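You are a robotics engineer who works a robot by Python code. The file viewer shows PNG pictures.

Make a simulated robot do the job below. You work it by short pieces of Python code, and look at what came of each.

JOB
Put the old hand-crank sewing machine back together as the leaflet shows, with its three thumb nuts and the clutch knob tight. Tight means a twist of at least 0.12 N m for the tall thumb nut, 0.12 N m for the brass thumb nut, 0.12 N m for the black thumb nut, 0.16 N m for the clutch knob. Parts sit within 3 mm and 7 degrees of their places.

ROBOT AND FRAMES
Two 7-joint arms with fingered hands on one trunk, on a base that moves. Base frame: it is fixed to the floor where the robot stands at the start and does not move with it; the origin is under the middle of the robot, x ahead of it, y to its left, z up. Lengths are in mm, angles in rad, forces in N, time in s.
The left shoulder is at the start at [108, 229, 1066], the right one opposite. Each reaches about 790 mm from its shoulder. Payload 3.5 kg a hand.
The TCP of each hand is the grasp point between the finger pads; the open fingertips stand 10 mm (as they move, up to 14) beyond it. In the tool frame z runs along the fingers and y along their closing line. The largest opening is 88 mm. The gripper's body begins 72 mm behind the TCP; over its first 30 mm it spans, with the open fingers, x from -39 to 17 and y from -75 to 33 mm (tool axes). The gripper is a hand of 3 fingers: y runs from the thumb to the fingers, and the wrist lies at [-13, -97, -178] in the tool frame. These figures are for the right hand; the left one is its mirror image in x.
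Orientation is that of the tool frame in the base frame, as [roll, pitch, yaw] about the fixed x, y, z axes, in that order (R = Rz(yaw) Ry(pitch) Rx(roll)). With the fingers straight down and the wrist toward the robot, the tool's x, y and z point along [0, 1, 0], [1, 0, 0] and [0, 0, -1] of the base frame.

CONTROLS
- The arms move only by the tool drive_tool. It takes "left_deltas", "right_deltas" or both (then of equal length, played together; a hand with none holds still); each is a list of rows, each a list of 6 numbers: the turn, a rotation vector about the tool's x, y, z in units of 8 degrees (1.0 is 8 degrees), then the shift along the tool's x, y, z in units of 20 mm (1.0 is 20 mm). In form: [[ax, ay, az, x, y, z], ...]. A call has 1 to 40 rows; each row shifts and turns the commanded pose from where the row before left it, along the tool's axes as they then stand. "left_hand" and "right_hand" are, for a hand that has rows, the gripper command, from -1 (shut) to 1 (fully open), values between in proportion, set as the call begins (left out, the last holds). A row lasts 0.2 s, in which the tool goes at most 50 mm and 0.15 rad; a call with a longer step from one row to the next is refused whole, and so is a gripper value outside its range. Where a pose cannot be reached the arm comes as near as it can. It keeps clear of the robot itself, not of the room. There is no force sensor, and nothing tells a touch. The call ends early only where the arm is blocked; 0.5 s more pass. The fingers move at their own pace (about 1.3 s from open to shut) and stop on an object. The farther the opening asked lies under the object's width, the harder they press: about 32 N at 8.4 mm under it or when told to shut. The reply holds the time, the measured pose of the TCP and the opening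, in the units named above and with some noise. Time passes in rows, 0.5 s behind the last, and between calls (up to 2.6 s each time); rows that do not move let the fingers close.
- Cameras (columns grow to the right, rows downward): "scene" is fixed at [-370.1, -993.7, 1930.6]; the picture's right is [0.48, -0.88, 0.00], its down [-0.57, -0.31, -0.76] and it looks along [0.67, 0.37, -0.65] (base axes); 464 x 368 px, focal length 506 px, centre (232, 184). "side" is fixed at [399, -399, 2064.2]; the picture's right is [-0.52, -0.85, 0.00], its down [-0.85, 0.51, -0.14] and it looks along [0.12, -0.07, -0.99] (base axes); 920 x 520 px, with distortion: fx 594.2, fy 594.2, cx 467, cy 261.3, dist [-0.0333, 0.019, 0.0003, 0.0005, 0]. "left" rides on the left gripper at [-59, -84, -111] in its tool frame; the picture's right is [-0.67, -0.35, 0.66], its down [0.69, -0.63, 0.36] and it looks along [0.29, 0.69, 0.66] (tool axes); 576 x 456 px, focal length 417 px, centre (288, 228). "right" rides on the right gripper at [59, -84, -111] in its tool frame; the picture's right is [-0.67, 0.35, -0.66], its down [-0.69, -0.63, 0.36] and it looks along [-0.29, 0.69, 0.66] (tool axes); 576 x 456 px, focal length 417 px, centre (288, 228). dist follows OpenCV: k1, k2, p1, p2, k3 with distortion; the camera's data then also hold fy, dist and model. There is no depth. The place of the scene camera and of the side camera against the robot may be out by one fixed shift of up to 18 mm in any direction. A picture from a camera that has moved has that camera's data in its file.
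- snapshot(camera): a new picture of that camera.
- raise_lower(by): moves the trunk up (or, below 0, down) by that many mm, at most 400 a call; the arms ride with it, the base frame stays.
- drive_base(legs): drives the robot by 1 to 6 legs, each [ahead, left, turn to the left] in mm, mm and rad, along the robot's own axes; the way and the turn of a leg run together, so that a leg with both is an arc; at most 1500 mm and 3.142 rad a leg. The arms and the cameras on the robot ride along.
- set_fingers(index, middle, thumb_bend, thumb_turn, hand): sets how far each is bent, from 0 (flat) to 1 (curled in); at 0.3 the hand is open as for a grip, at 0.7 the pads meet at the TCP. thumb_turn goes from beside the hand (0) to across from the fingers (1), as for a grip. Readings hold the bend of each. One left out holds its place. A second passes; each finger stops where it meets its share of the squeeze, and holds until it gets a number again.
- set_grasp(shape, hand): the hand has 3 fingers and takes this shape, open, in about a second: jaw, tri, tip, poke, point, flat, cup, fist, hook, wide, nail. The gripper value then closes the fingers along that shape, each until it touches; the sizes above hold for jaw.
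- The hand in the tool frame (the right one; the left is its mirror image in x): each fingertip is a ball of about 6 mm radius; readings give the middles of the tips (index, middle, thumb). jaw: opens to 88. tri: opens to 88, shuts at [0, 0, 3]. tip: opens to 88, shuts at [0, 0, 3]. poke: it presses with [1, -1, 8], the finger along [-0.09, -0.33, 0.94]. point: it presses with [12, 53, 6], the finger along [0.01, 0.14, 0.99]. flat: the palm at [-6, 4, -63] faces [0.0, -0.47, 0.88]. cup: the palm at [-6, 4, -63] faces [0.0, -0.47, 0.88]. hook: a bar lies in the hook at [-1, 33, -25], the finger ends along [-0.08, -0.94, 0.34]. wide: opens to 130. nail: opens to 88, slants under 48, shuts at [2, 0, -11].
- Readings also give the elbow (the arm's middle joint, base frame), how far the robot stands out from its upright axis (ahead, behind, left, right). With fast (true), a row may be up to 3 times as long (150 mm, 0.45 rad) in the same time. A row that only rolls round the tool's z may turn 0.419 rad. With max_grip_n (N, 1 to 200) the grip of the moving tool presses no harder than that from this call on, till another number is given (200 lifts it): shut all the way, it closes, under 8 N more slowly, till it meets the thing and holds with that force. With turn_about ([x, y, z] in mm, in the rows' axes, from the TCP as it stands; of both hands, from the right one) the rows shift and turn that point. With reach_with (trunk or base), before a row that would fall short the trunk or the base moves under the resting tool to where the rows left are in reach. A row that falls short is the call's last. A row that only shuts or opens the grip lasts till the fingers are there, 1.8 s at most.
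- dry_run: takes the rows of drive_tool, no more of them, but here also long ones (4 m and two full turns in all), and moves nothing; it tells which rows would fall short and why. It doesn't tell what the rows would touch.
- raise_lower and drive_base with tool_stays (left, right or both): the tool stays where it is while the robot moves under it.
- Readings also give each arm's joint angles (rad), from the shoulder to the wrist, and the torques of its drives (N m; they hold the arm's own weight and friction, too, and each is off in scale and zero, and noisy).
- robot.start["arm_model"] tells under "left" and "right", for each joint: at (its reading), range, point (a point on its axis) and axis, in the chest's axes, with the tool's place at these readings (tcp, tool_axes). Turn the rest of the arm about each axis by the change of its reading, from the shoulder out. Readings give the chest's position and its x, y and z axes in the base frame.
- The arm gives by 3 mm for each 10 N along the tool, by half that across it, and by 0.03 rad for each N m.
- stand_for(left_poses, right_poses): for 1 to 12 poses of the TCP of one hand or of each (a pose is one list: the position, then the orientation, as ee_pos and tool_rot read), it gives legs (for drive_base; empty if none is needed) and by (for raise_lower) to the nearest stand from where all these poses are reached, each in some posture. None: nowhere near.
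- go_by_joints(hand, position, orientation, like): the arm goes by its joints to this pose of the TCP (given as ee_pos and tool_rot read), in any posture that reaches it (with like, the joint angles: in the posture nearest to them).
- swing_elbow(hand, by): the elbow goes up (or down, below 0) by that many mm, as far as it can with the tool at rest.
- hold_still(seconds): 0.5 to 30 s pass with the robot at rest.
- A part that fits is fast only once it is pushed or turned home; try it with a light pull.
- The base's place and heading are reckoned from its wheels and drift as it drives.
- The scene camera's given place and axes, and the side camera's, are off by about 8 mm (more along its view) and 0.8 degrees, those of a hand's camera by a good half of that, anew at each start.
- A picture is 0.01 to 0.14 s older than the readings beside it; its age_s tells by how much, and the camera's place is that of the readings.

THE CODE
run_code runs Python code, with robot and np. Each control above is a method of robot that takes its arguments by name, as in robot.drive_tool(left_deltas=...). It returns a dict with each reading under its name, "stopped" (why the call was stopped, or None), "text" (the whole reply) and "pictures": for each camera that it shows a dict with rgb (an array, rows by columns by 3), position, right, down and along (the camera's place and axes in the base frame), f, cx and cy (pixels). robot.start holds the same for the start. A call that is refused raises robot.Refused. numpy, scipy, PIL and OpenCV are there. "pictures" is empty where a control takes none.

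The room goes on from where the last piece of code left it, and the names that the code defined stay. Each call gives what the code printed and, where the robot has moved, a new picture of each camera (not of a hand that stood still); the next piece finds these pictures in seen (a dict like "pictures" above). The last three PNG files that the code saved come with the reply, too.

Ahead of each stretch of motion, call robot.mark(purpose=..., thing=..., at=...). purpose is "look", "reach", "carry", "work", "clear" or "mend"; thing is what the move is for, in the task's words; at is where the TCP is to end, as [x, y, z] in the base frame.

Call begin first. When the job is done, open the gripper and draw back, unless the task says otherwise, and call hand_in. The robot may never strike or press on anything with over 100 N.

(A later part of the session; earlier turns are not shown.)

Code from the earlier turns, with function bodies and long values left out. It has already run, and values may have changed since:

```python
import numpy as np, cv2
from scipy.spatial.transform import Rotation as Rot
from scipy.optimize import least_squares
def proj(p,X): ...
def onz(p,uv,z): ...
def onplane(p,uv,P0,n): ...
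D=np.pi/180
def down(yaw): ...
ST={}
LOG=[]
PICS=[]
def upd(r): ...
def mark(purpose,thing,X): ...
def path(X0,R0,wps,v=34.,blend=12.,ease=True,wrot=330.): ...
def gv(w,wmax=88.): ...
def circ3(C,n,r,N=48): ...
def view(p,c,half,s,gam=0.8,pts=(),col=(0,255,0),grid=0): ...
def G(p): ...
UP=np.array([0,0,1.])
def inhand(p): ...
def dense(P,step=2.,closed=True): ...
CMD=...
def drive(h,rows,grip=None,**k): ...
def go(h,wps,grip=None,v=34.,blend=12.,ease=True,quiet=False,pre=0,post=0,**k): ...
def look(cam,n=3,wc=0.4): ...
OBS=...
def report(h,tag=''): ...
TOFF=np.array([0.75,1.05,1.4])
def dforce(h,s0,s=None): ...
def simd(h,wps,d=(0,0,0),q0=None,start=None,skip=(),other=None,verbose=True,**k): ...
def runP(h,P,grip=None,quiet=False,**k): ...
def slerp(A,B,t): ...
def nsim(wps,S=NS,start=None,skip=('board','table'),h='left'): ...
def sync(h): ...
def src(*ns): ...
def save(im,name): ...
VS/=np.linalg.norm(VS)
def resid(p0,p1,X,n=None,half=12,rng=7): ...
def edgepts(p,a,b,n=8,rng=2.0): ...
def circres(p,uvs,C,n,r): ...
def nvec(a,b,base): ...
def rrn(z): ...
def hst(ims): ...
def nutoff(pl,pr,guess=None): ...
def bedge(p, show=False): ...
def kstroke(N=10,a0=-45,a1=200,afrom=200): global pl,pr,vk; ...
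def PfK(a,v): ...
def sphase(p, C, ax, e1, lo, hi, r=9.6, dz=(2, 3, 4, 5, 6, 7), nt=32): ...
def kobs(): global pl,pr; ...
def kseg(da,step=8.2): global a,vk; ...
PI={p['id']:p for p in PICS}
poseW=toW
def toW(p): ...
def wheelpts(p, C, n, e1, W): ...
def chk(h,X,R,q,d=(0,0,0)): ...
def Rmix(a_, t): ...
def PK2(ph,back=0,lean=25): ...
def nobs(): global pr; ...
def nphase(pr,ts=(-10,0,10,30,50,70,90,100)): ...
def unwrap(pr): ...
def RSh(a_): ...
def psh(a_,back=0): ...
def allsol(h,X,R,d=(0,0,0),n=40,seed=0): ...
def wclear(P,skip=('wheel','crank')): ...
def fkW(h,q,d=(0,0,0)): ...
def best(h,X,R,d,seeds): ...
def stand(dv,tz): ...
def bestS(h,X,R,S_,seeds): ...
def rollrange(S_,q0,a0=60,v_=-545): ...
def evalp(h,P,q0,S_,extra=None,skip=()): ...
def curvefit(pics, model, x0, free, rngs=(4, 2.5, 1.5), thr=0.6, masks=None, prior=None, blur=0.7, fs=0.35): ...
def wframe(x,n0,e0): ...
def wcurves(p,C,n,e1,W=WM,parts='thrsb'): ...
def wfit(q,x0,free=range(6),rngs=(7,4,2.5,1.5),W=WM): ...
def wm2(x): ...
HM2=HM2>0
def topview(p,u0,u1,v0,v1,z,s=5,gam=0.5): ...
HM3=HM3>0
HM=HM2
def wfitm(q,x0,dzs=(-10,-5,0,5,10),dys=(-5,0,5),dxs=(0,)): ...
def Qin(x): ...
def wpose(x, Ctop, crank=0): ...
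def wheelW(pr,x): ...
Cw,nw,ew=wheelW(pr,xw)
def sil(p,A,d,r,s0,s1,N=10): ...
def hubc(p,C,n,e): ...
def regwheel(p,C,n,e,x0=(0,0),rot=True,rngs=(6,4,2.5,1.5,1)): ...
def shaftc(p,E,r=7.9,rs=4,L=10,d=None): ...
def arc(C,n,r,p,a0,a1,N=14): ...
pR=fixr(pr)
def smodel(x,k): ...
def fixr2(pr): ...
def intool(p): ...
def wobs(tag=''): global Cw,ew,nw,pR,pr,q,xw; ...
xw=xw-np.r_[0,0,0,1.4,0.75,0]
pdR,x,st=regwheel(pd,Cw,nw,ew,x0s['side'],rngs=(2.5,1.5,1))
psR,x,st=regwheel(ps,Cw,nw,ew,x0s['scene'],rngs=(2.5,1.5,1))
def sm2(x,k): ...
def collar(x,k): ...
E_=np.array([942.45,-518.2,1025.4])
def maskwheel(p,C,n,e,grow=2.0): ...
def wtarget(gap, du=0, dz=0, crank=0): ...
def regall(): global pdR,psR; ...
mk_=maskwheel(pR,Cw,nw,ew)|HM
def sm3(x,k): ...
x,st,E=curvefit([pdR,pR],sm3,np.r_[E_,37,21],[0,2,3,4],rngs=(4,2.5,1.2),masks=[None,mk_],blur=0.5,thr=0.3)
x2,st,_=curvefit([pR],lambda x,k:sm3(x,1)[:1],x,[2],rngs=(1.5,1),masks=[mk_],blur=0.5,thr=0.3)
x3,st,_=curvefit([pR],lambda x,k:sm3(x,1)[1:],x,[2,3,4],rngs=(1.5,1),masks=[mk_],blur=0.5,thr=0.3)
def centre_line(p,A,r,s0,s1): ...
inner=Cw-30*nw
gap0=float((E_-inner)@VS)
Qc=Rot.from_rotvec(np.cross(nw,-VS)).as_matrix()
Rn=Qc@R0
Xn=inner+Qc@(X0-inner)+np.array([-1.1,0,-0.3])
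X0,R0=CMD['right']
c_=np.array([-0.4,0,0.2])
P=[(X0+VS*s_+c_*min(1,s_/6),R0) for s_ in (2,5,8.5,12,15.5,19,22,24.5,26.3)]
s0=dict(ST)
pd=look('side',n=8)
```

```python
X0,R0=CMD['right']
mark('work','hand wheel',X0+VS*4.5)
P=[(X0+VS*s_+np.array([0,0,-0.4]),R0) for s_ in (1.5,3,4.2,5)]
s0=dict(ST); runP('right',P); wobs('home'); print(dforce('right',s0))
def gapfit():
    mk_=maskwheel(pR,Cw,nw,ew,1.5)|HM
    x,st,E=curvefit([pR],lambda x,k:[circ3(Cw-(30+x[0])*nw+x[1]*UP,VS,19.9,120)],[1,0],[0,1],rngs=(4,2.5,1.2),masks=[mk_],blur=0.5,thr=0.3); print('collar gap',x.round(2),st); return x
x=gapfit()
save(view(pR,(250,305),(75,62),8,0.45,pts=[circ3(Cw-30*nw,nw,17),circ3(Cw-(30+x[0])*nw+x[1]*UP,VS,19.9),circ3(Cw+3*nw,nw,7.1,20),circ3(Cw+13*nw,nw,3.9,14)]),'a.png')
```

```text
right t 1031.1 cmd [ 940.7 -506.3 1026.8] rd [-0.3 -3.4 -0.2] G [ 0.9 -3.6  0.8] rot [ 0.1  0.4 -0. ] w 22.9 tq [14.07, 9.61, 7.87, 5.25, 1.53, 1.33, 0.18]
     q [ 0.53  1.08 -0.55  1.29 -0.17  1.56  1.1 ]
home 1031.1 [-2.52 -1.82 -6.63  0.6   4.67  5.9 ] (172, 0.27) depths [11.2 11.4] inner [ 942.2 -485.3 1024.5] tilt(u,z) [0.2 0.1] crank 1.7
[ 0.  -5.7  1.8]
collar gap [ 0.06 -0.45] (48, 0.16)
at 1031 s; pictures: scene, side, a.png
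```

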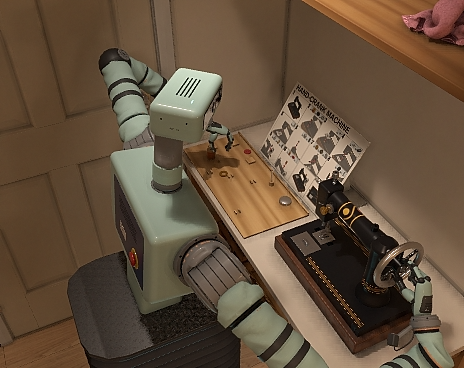

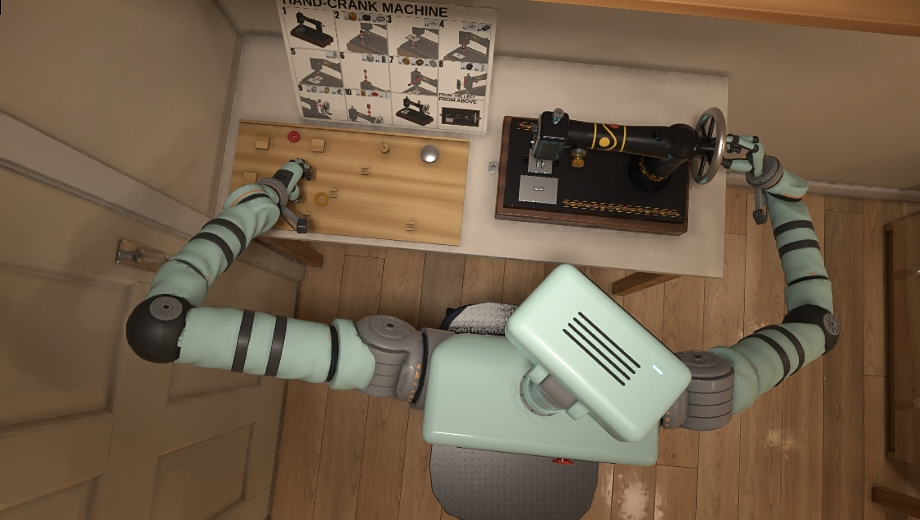

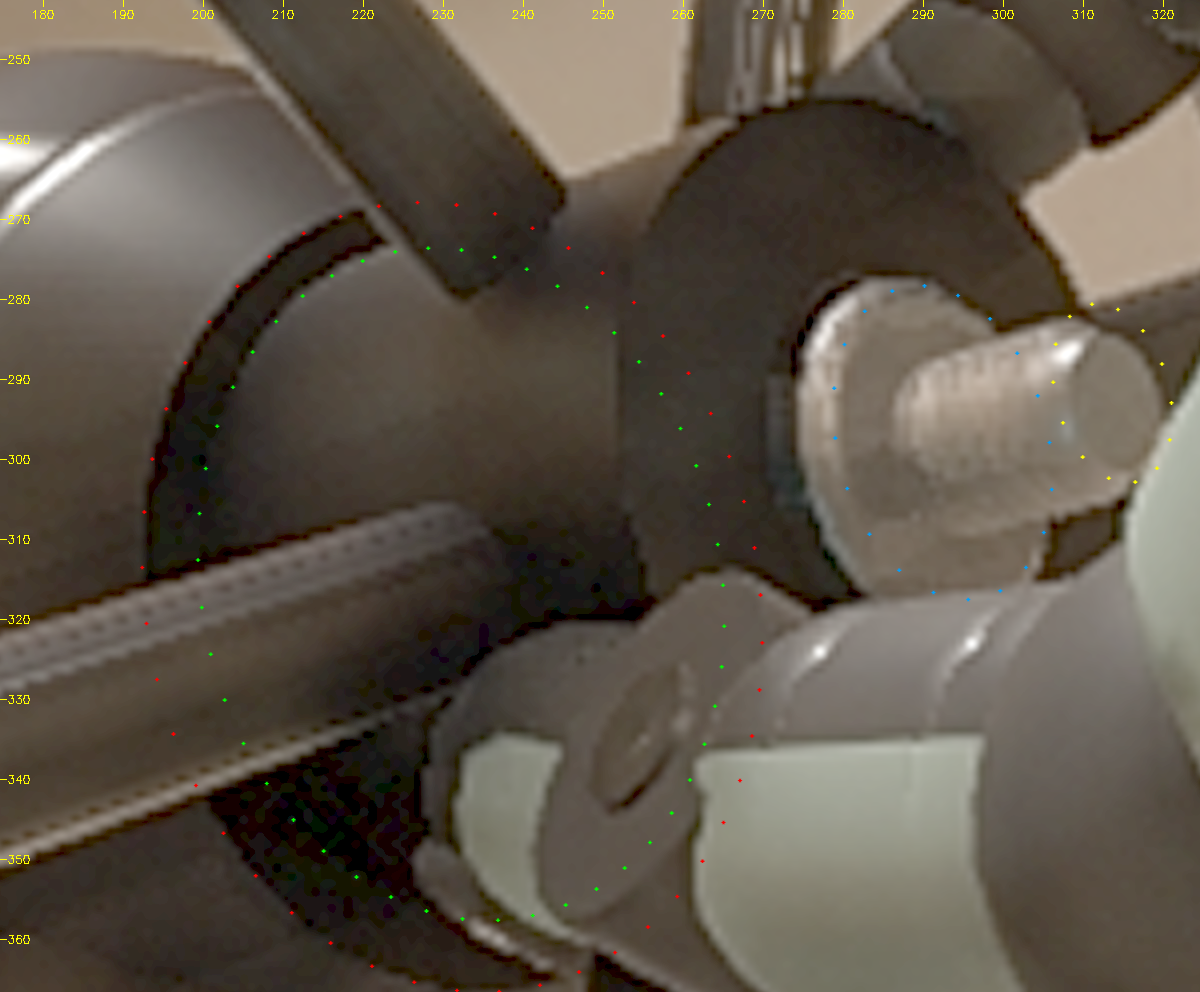

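```python
X0,R0=CMD['right']
mark('clear','hand wheel',X0-VS*40)
runP('right',[(X0-VS*1.5,R0),(X0-VS*2.6,R0)],grip=gv(45),quiet=True); drive('right',[[0]*6]); print(sync('right'),ST['right_width'])
HM=HM3|HM2; wobs('free'); gapfit(); WREF=dict(C=Cw.copy(),n=nw.copy(),e=ew.copy(),p=pR)
mark('reach','brass washer',(838.3,251,783))
upd(robot.set_grasp(shape='nail',hand='left')); print(sync('left'),ST['left_width'],ST['left_fingertips'])
pl=look('left')
def ringfit(p,C,z,ro=16.2,ri=8.3,free=(0,1),rngs=(5,3,1.5),n=UP,mask=None):
    x,st,E=curvefit([p],lambda x,k:[circ3(np.array(x[:3]),n,x[3],60),circ3(np.array(x[:3]),n,x[4],40)],[C[0],C[1],z,ro,ri],free,rngs=rngs,masks=[mask],thr=0.4); return x,st
x,st=ringfit(pl,(838.3,251),792.2); print(x.round(2),st); x2,st=ringfit(pl,x,792.2,free=(0,1,3,4),rngs=(1.5,1)); print(x2.round(2),st)
old=PI[583] if 583 in PI else [p for p in PICS if p['id']==583][0]; print(ringfit(old,(838.3,251),792.2))
save(hst([view(pl,proj(pl,x[:3]).ravel(),50,8,0.7,pts=[circ3(x[:3],UP,16.2),circ3(x[:3],UP,8.3)]),view(pR,(250,305),(100,100),4,0.45)]),'a.png')
```

```text
(array([ 0.3,  0.3, -0. ]), array([0., 0., 0.])) 45.7
free 1033.0 [-2.93 -2.57 -7.08  0.55  4.63  4.86] (158, 0.28) depths [11.5 10.6] inner [ 942.6 -486.5 1023.9] tilt(u,z) [0.2 0.1] crank 2.7
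collar gap [0.07 0.53] (34, 0.11)
(array([-0.2,  0.2,  0.4]), array([0., 0., 0.])) 76.9 [[-1.1, 48.9, 1.8], [7.8, -3.1, -38.1], [-0.3, -49.2, 1.1]]
[839.02 251.38 792.2   16.2    8.3 ] (97, 0.41)
[838.93 251.39 792.2   16.26   7.82] (96, 0.21)
(array([838.79, 250.7 , 792.2 ,  16.2 ,   8.3 ]), (98, 0.34))
at 1034 s; pictures: scene, right, left, side, a.png
```

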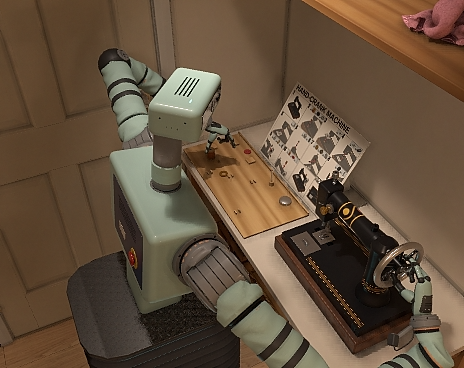

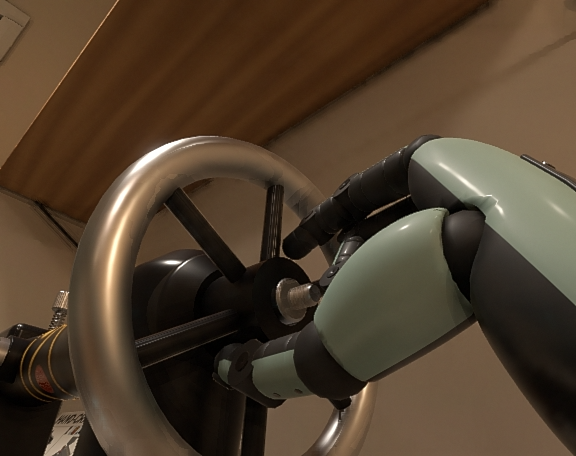

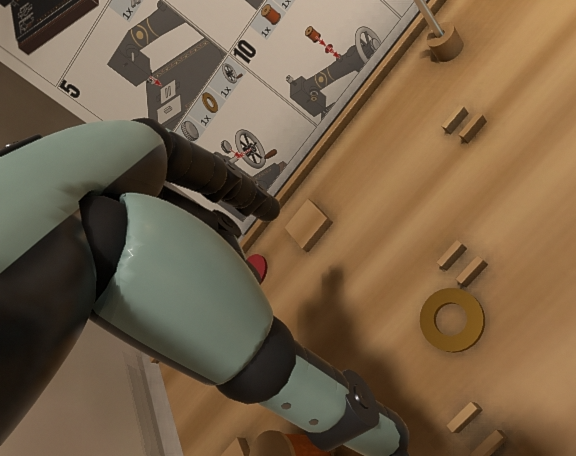

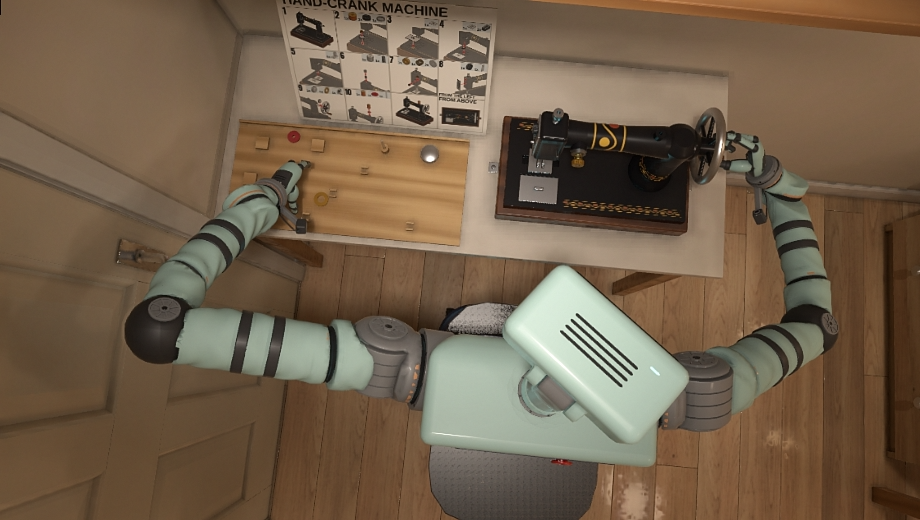

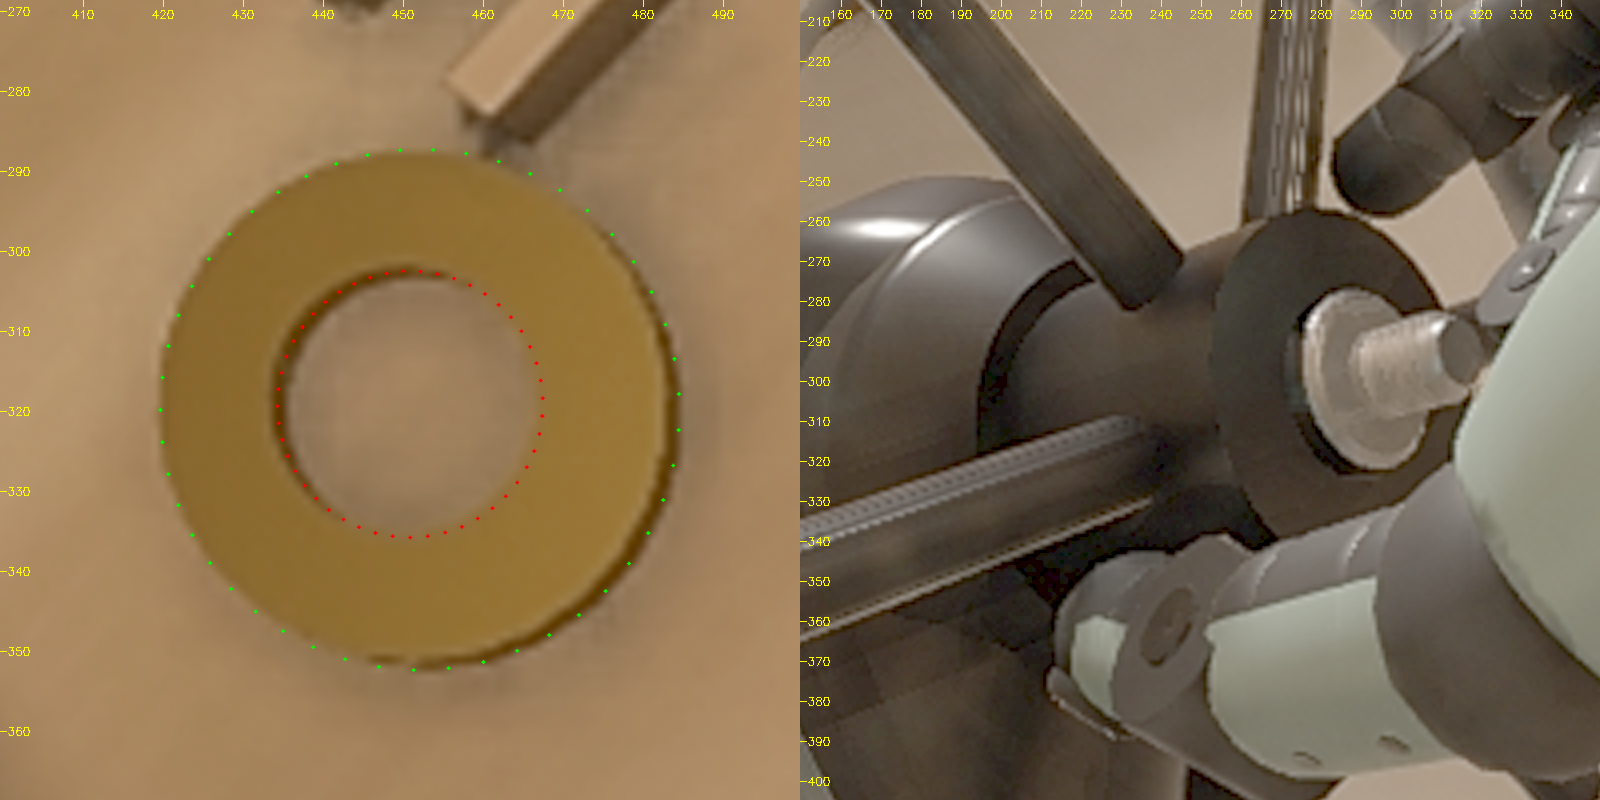

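```python
for i,s in enumerate(LOG):
    if 540<s['clock']<625 and s.get('left_shape') in('nail','tri'):
        X,R=poseW(s,'left')
        if X[2]<850: print(i,s['clock'],s['left_shape'],X.round(1),'yaw',round(np.degrees(np.arctan2(R[1,1],R[0,1]))),s['left_width'],s['left_fingertips'][0],s['left_fingertips'][2])
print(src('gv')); print(gv(34),gv(88),gv(0))
```

```text
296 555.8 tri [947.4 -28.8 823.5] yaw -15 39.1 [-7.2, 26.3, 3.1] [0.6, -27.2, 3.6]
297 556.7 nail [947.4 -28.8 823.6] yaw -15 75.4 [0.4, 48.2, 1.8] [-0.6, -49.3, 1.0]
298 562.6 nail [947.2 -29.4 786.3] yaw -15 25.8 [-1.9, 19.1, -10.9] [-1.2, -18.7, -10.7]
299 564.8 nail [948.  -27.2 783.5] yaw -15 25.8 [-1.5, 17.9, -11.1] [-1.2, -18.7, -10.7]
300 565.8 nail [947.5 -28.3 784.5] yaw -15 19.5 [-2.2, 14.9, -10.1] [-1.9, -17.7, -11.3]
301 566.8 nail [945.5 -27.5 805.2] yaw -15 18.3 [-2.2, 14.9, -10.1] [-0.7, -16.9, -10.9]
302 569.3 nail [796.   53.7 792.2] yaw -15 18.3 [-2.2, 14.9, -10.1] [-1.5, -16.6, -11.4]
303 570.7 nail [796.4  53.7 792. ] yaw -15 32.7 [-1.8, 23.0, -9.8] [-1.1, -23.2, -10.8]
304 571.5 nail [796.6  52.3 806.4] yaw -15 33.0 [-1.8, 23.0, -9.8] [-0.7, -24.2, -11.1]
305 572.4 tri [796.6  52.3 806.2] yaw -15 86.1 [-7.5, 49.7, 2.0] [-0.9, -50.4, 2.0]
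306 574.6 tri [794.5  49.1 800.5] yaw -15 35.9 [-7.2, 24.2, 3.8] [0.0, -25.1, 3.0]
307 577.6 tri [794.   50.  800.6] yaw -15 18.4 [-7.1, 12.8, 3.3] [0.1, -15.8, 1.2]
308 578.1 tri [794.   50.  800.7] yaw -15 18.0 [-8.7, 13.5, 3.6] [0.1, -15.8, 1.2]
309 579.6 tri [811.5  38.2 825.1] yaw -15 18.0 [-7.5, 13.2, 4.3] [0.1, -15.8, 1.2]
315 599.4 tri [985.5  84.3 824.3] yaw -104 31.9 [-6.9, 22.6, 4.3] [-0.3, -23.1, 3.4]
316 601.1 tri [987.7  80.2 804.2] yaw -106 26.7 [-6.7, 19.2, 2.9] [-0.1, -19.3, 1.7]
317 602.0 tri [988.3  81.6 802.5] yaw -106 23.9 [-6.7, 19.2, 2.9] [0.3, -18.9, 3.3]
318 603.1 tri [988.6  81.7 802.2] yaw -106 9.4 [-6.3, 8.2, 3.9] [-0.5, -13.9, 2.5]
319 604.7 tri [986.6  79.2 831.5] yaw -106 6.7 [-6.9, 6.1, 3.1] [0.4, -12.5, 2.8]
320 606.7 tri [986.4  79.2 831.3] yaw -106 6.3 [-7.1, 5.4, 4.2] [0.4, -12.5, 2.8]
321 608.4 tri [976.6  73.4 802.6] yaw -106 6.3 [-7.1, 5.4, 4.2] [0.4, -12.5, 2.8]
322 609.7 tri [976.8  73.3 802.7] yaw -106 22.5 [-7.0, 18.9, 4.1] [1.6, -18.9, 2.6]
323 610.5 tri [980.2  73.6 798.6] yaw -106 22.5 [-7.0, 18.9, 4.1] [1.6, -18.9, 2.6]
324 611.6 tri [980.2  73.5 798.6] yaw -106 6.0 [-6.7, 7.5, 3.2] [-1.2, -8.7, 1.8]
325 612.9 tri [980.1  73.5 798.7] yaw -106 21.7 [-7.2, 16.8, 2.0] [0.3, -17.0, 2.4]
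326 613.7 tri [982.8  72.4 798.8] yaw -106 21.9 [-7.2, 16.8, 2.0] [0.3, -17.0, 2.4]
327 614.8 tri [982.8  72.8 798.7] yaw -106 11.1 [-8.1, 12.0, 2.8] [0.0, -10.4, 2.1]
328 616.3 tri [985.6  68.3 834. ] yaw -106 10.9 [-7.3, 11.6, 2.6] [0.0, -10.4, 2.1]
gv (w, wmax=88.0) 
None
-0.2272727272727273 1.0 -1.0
at 1034 s; pictures: none, as the robot has not moved
```

```python
OBS.pop('wheel'); OBS.pop('crank')
CWs=np.array([839.3,251.3,792.2]); Rn=down(-2)
Xp=CWs-Rn@np.array([-0.8,1.0,0]); Xp[2]=783.0
TW1=np.array([795.3,50.8,795.5]); Rt1=down(-25); Xt=TW1-Rt1@np.array([-1.2,0,0]); Xt[2]=791.2
wl=[(Xp+[0,0,25],Rn),(Xp+[0,0,6],Rn)]
P,Q=simd('left',wl,v=26)
P2,Q2=simd('left',[(Xp,Rn),(Xp+[0,0,15],Rn),(Xt+[0,0,8],Rt1),(Xt,Rt1)],start=P[-1],q0=Q[-1],skip=('board','table'))
nsim(wl)
go('left',wl,grip=gv(35.5),v=26,blend=10)
pl=look('left'); ql=inhand(pl); tp=np.array(ST['left_fingertips'])+TOFF; print(ST['left_width'],tp)
x,st=ringfit(pl,CWs,792.2,ro=16.05); print(x.round(2),st); Xg,Rg=G(pl)[:2]; print('in tool',(Rg.T@(x[:3]-Xg)).round(2),'G',Xg)
save(view(pl,proj(pl,x[:3]).ravel()+[0,-10],75,6,0.6,pts=[circ3(x[:3],UP,16.05),circ3(x[:3],UP,8.3)]),'a.png')
```

```text
left rows 6 err 0.2 dq 0.37 m 0.46 min|q6| 0.21 q [ 0.58  1.76 -1.28  1.97  0.33 -0.34  1.6 ] elb [ 567.  331. 1186.] 
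    clear [(-9.2, 'board', 0, 5)] 
left rows 9 err 0.1 dq 0.09 m 0.14 min|q6| 0.34 q [ 0.68  1.51 -1.32  2.36  0.42 -0.81  1.47] elb [ 609.  322. 1125.] 
    clear [] 
nclear 15 [(78.9, 'spool', 13, 11), (118.0, 'rail', 3, 14), (136.4, 'stand', 3, 14), (142.3, 'pin', 3, 10)]
left t 1038.6 cmd [838.3 252.1 789. ] rd [ 1.4 -0.5  0.8] G [-0.4 -0.6  0.4] rot [-0.2 -0.1 -0.1] w 36.1 F [ 4.1 -0.3 -5.8] t567 [0.   0.09 0.02]
     elb [ 566.  329. 1189.] q [ 0.56  1.77 -1.26  1.98  0.31 -0.34  1.63]
36.1 [[ -0.15  24.85  -8.6 ]
 [  8.55  -2.15 -37.9 ]
 [ -0.25 -23.35 -10.  ]]
[837.64 250.24 792.2   16.05   8.3 ] (90, 0.41)
in tool [-1.61 -0.91 -2.84] G [838.61 251.81 789.36]
at 1039 s; pictures: scene, left, side, a.png
```

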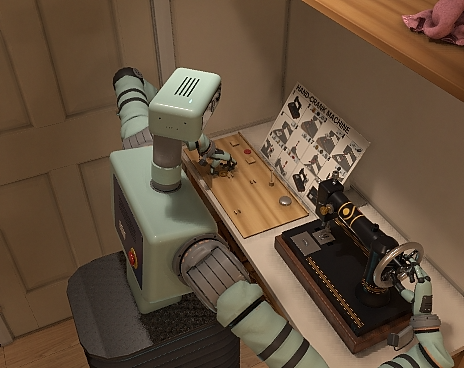

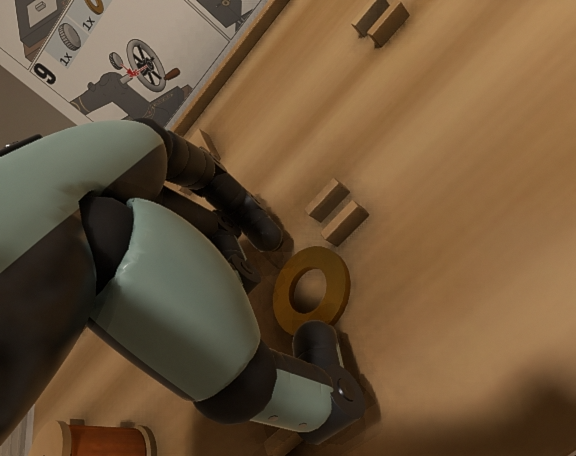

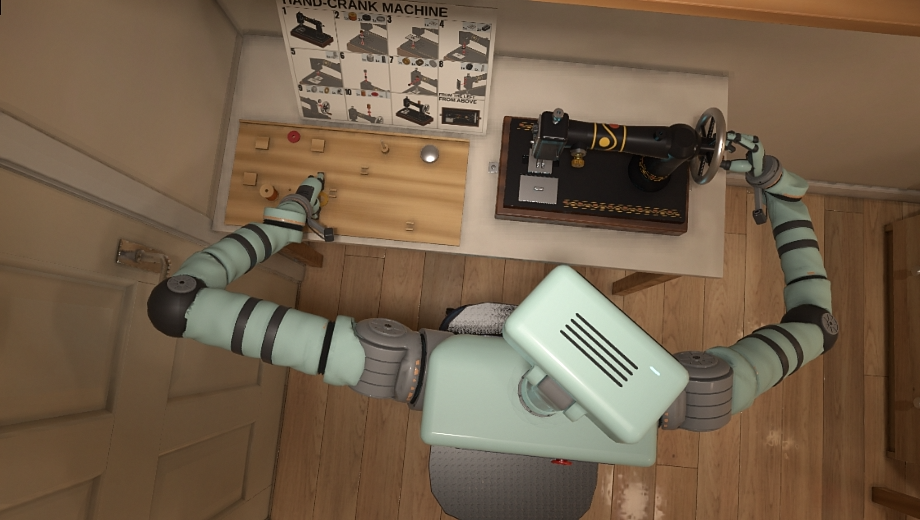

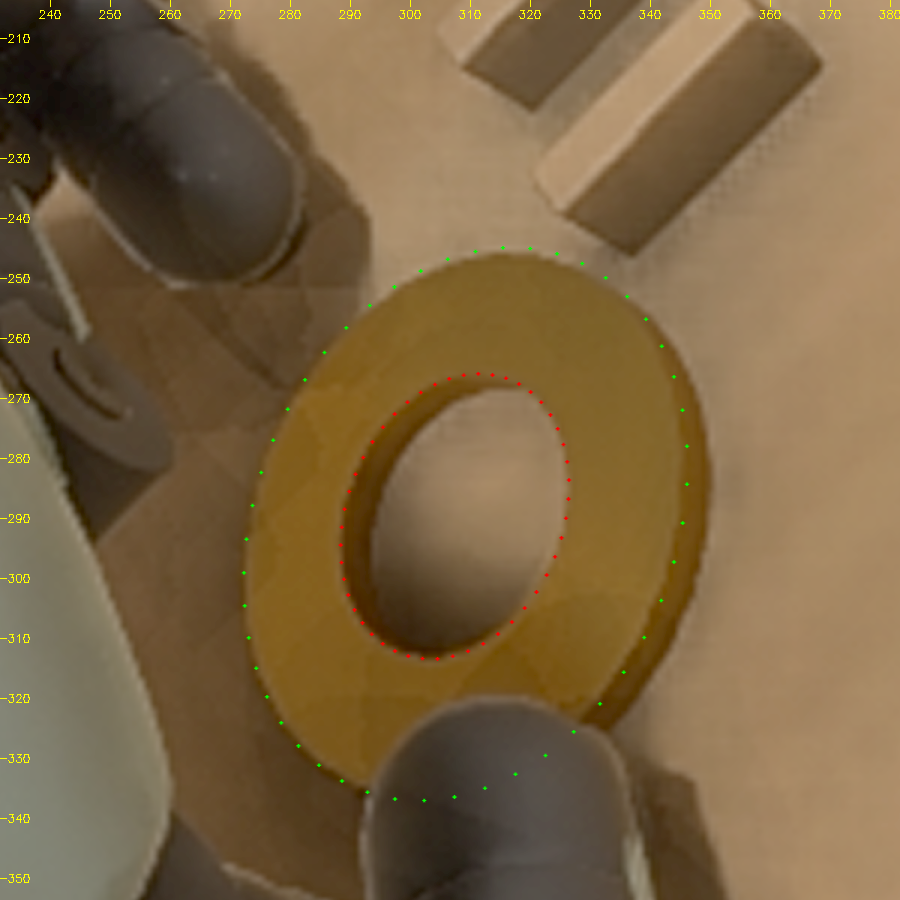

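```python
x,st=ringfit(pl,x,790.9,ro=16.0); print(x.round(2),st,(Rg.T@(x[:3]-Xg)).round(2))
X0,R0=CMD['left']; e_=Rg.T@(x[:3]-Xg)-np.array([-0.4,0.75,0]); e_[2]=0; Xp=X0+R0@e_; Xp[2]=782.8
runP('left',[((X0+Xp)/2,R0),(Xp+[0,0,1],R0),(Xp,R0)],quiet=True); report('left')
drive('left',[[0]*6],grip=-1,max_grip_n=7); print(sync('left'),ST['left_width'],ST['left_fingertips'])
pl=look('left'); ql=inhand(pl)
def ringin(q,x0,ro=16.0,ri=8.3,free=range(5),rngs=(5,3,1.5),mask=None,prior=None):
    def md(x,k):
        n=Rot.from_rotvec(np.array([x[3],x[4],0])*D).as_matrix()@np.array([0,0,-1.]); return [circ3(np.array(x[:3]),n,ro,72),circ3(np.array(x[:3]),n,ri,48)]
    x,st,E=curvefit([q],md,x0,free,rngs=rngs,masks=[mask],thr=0.4,prior=prior); return x,st,np.concatenate(md(x,0))
xr,st,pts_=ringin(ql,[-0.5,0.5,-7.5,0,0]); print(xr.round(2),st)
save(view(ql,(295,285),75,6,0.6,pts=[pts_]),'a.png')
```

```text
[838.73 250.91 790.9   16.     8.3 ] (89, 0.11) [-0.89  0.16 -1.54]
left t 1039.4 cmd [837.7 251.7 782.8] rd [-0.1 -1.   1.5] G [0.5 0.2 1. ] rot [-0.  -0.1 -0.1] w 36.1 F [ 2.  -0.4 -2.2] t567 [ 0.17 -0.04 -0.05]
(array([-0. , -0.2,  0.5]), array([-0.,  0.,  0.])) 25.8 [[-2.0, 18.3, -11.3], [6.8, -3.0, -44.1], [-1.0, -20.7, -11.3]]
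[-0.56 -1.19 -7.03 -0.03  0.28] (106, 0.11)
at 1041 s; pictures: scene, left, side, a.png
```

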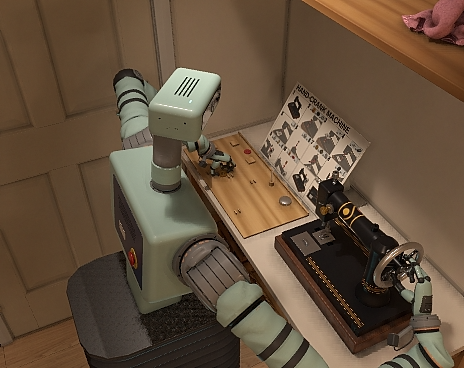

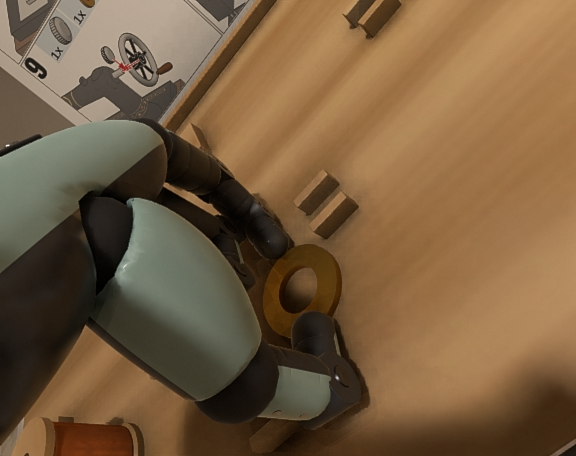

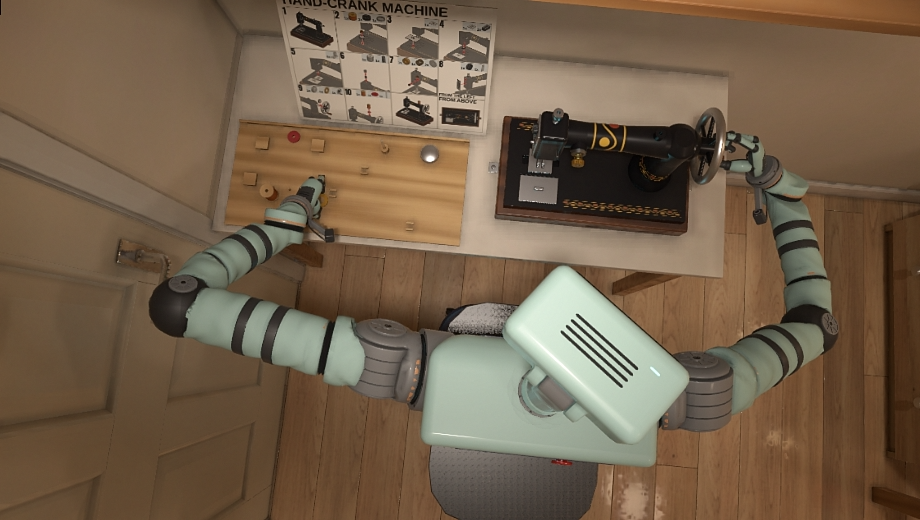

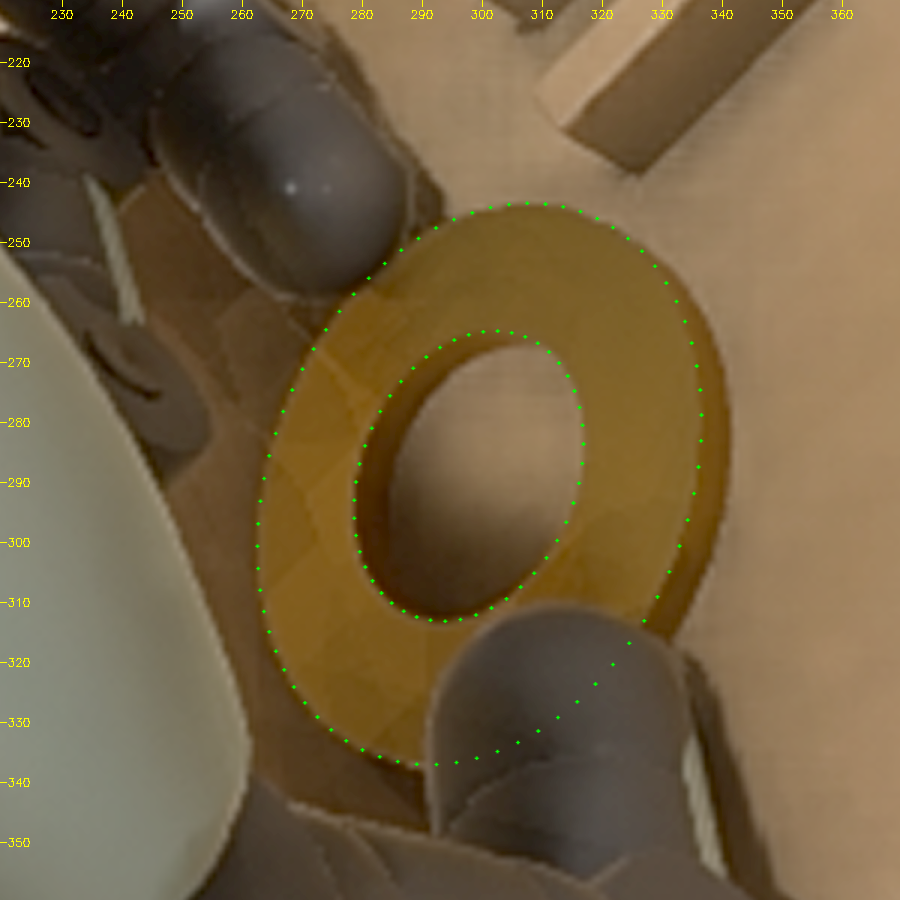

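```python
X0,R0=CMD['left']; Xt=TW1-Rt1@np.array([xr[0],xr[1],0]); Xt[2]=791.0
mark('carry','brass washer',Xt)
P=[(X0+[0,0,6],R0),(X0+[0,0,14],R0)]+path(X0+[0,0,14],R0,[((Xt+X0)/2+[0,0,16],slerp(R0,Rt1,.5)),(Xt+[0,0,7],Rt1)],v=36,blend=10)+[(Xt+[0,0,3],Rt1)]
print(len(P)); runP('left',P)
pl=look('left'); ql=inhand(pl); xr,st,pts_=ringin(ql,xr,rngs=(8,5,3,1.5)); print(xr.round(2),st,ST['left_width'])
Xg,Rg=G(pl)[:2]; print('washer W',(Xg+Rg@xr[:3]).round(1))
def bars(c,z=794.3): return np.concatenate([dense([np.array([c[0]+s*6.5+a_,c[1]+b_,z]) for a_,b_ in((-2,-8),(2,-8),(2,8),(-2,8))],1.5,True) for s in(-1,1)])
save(view(pl,(300,295),75,6,0.6,pts=[pts_@Rg.T+Xg,bars(TW1)]),'a.png')
```

```text
11
left t 1043.4 cmd [796.6  50.8 794. ] rd [-0.3 -0.8  0.7] G [-0.9  0.2  0.2] rot [0.1 0.1 0. ] w 14.3 F [ 0.2 -0.6 -0.6] t567 [-0.01  0.04  0.  ]
     q [ 0.68  1.52 -1.31  2.38  0.42 -0.82  1.48]
[-1.38 -1.38 -6.42 -1.15 -2.95] (74, 0.35) 14.3
washer W [794.4  50.  800.7]
at 1043 s; pictures: scene, left, side, a.png
```

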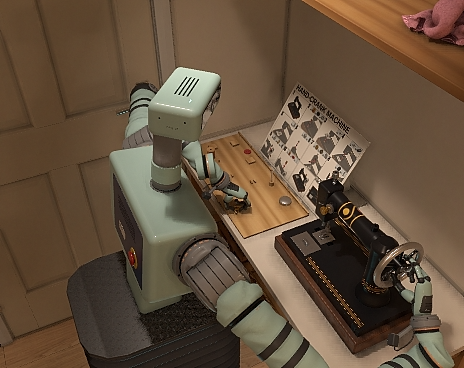

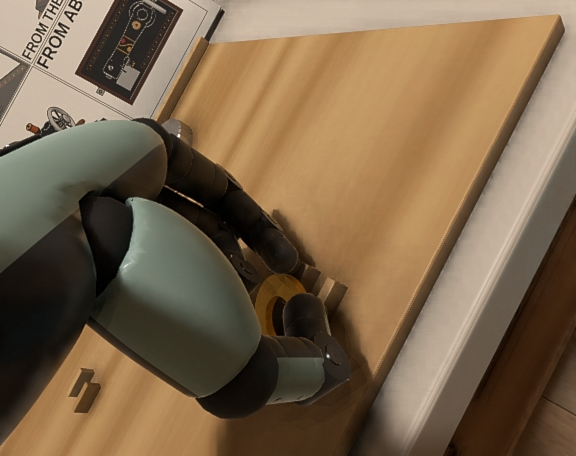

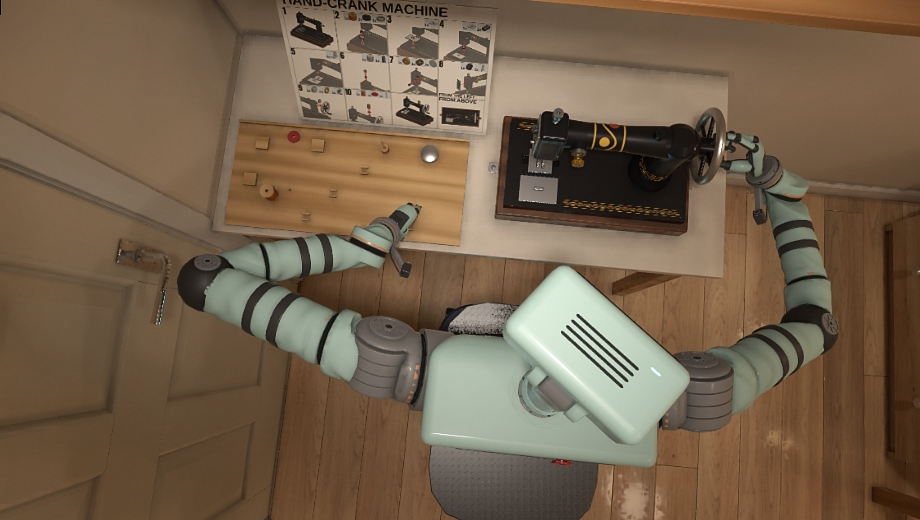

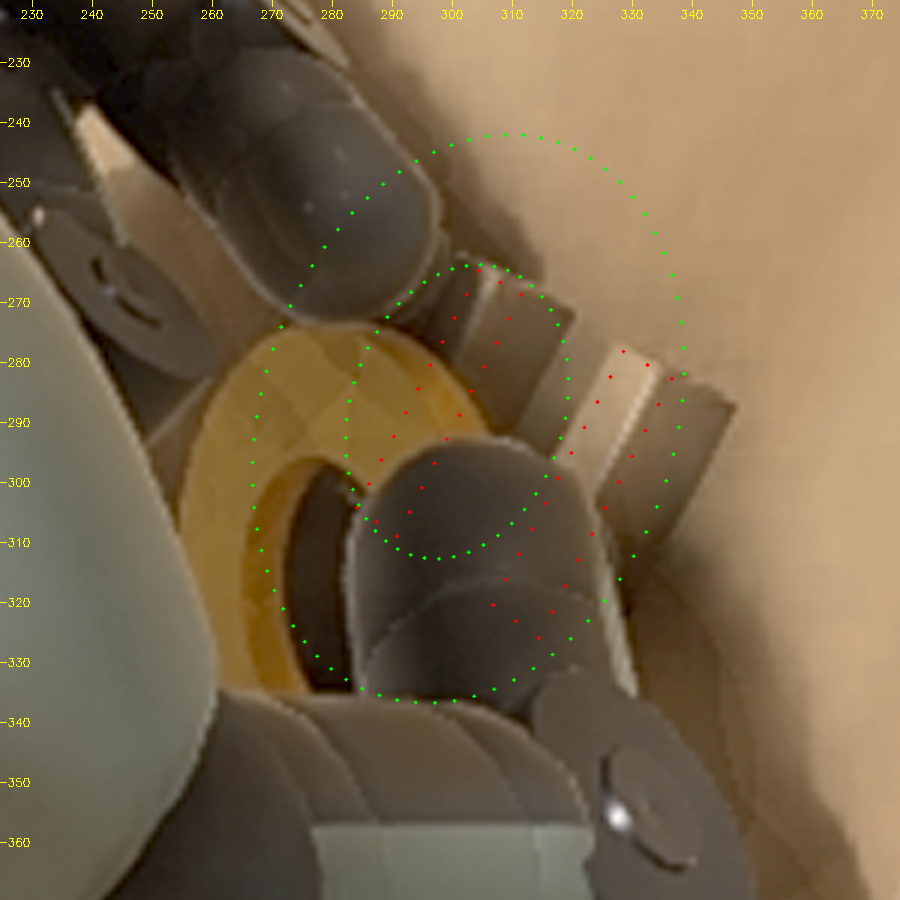

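```python
ML=np.zeros((456,576),np.uint8); cv2.fillPoly(ML,[np.array([(284,305),(290,296),(305,290),(320,295),(330,330),(350,360),(350,420),(200,420),(200,250),(245,280),(256,305),(261,334),(284,334)])],1); cv2.fillPoly(ML,[np.array([(255,250),(275,274),(290,274),(300,255),(280,225)])],1); ML=ML>0
b=[]
for z0 in(-7,-2,2):
  for ry in (-30,-15,0,15):
    C0=onplane(ql,(281,320),np.array([0,0,z0]),UP)
    x,st,pts_=ringin(ql,[*C0,0,ry],rngs=(6,4,2,1.2),mask=ML); b.append((st[0]/(0.3+st[1]),x,st,pts_))
b.sort(key=lambda t:-t[0])
for t in b[:5]: print(t[1].round(1),t[2],(Xg+Rg@t[1][:3]).round(1))
print(ST['left_fingertips'])
pd=look('side',n=8); ps=look('scene',n=8)
save(hst([view(ql,(290,305),55,8,0.6,pts=[b[0][3]]),view(pd,(408,222),22,20,0.6)]),'a.png'); save(view(ps,(238,205),16,24,0.7),'b.png')
```

```text
[  3.4 -15.2 -14.1 -20.4 -24. ] (28, 0.1) [783.9  60.1 808.4]
[  3.1 -15.7 -14.5 -20.3 -24.3] (29, 0.14) [783.4  60.1 808.9]
[  3.  -17.2 -18.9   2.9 -32.7] (32, 0.19) [782.   60.6 813.2]
[ 12.5  -2.6  -3.6  -6.3 -14.4] (35, 0.24) [799.2  63.1 797.9]
[  3.2 -16.  -15.1 -18.  -26.6] (31, 0.2) [783.1  60.3 809.4]
[[-2.4, 11.1, -9.1], [7.0, -3.3, -40.3], [-2.0, -13.6, -12.1]]
at 1043 s; pictures: a.png, b.png
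```

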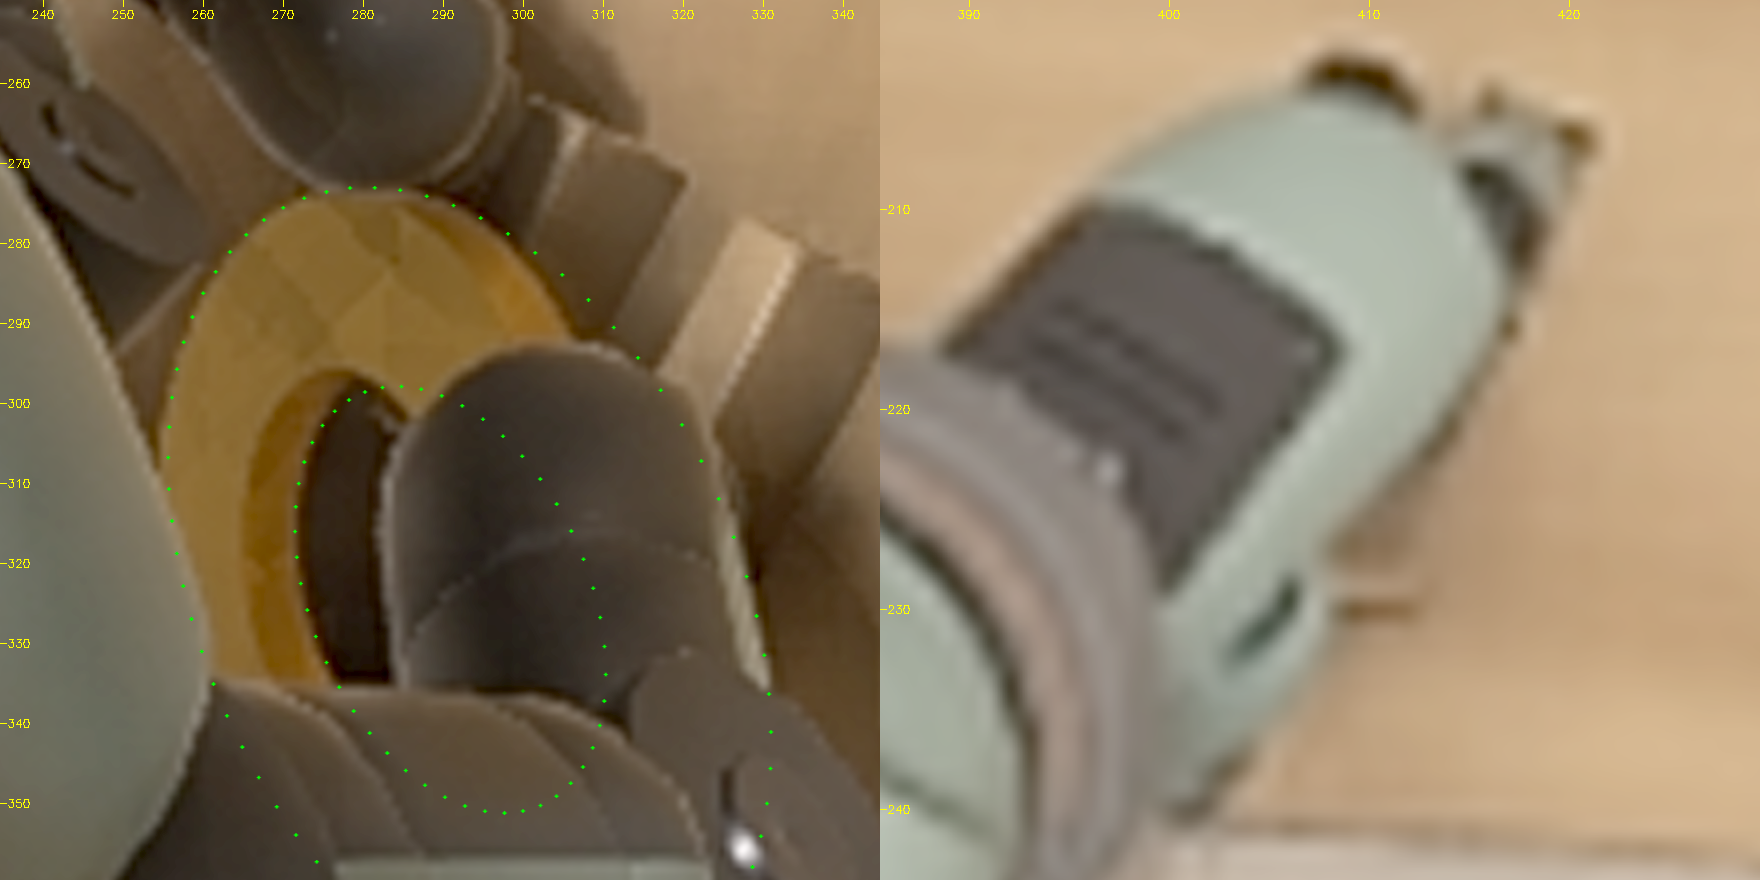

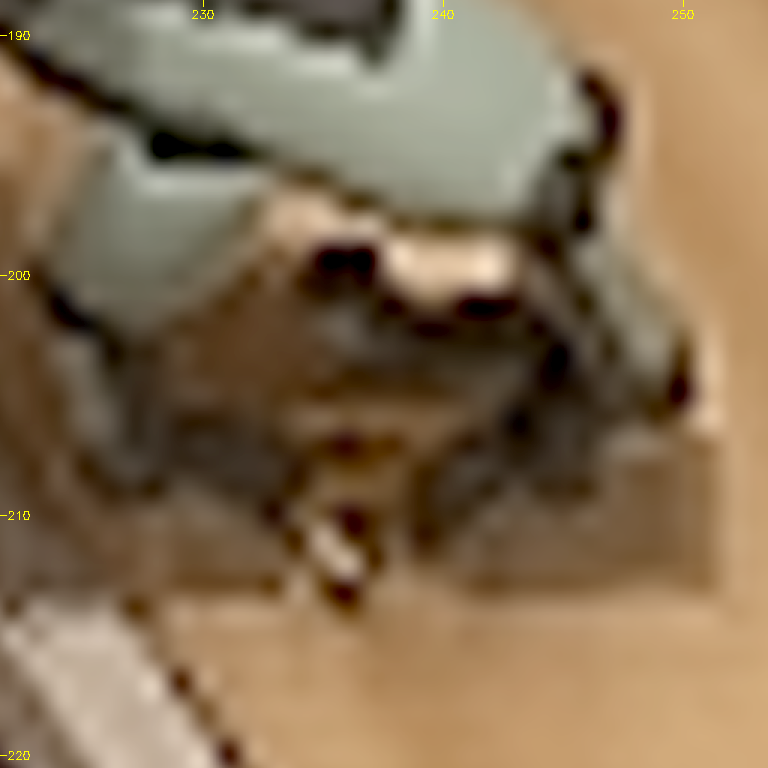

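```python
from scipy.spatial import cKDTree
sets=[((16,0),[(254.6,305),(256,295),(259,286),(265,278.5),(272,274),(288,276.5),(294,282),(299,289)]),((16,3),[(297,280),(303,287),(306,292)]),((8.3,0),[(265,320),(265.5,310),(268,302),(272,297.5),(276,296),(281,297.5),(286,301),(266,333)]),((8.3,3),[(271.5,320),(272,310),(275,301),(273,330)])]
def mfit(q,sets,x0):
    def cur(x): 
        n=Rot.from_rotvec(np.array([x[3],x[4],0])*D).as_matrix()@np.array([0,0,-1.]); return [circ3(np.array(x[:3])-n*d_,n,r_,720) for (r_,d_),_ in sets],n
    def res(x): return np.concatenate([cKDTree(proj(q,c)).query(np.array(s[1]))[0] for c,s in zip(cur(x)[0],sets)])
    f=least_squares(res,x0,diff_step=None,x_scale=1,jac='3-point',loss='soft_l1',f_scale=0.5); return f.x,float(np.sqrt(np.mean(f.fun**2))),cur(f.x)
for x0 in ([12.5,-2.6,-3.6,-6,-14],[13,0,0,0,-20],[10,-4,-7,0,-10]):
    x,e,(cs,n)=mfit(ql,sets,np.array(x0,float)); cW=np.concatenate(cs)@Rg.T+Xg
    print(x.round(1),round(e,2),'centre W',(Xg+Rg@x[:3]).round(1),'n W',(Rg@n).round(2),'lowest',cW[cW[:,2].argmin()].round(1))
save(view(ql,(290,305),55,8,0.6,pts=[c[::12] for c in cs]),'a.png')
# the rest's bars in this same picture
print(onz(pl,(327.5,277),794.3),onz(pl,(334.5,280),794.3),onz(pl,(300.5,262),794.3),onz(pl,(307.5,265),794.3),onz(pl,(347,287),787.8),onz(pl,(320.5,272),787.8))
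```

```text
[ 12.3  -4.4  -5.7  -5.2 -19.8] 0.58 centre W [797.4  63.6 800. ] n W [0.06 0.34 0.94] lowest [800.   77.3 791.6]
[ 12.6  -3.8  -5.1  -5.2 -19.8] 0.59 centre W [798.1  63.7 799.4] n W [0.06 0.34 0.94] lowest [800.7  77.4 791. ]
[ 12.6  -3.8  -5.   -5.5 -19.7] 0.58 centre W [798.1  63.7 799.3] n W [0.06 0.34 0.94] lowest [800.4  77.4 790.9]
[791.38  42.63 794.3 ] [788.06  42.36 794.3 ] [806.17  42.65 794.3 ] [802.32  42.37 794.3 ] [787.17  42.63 787.8 ] [801.08  42.55 787.8 ]
at 1043 s; pictures: a.png
```

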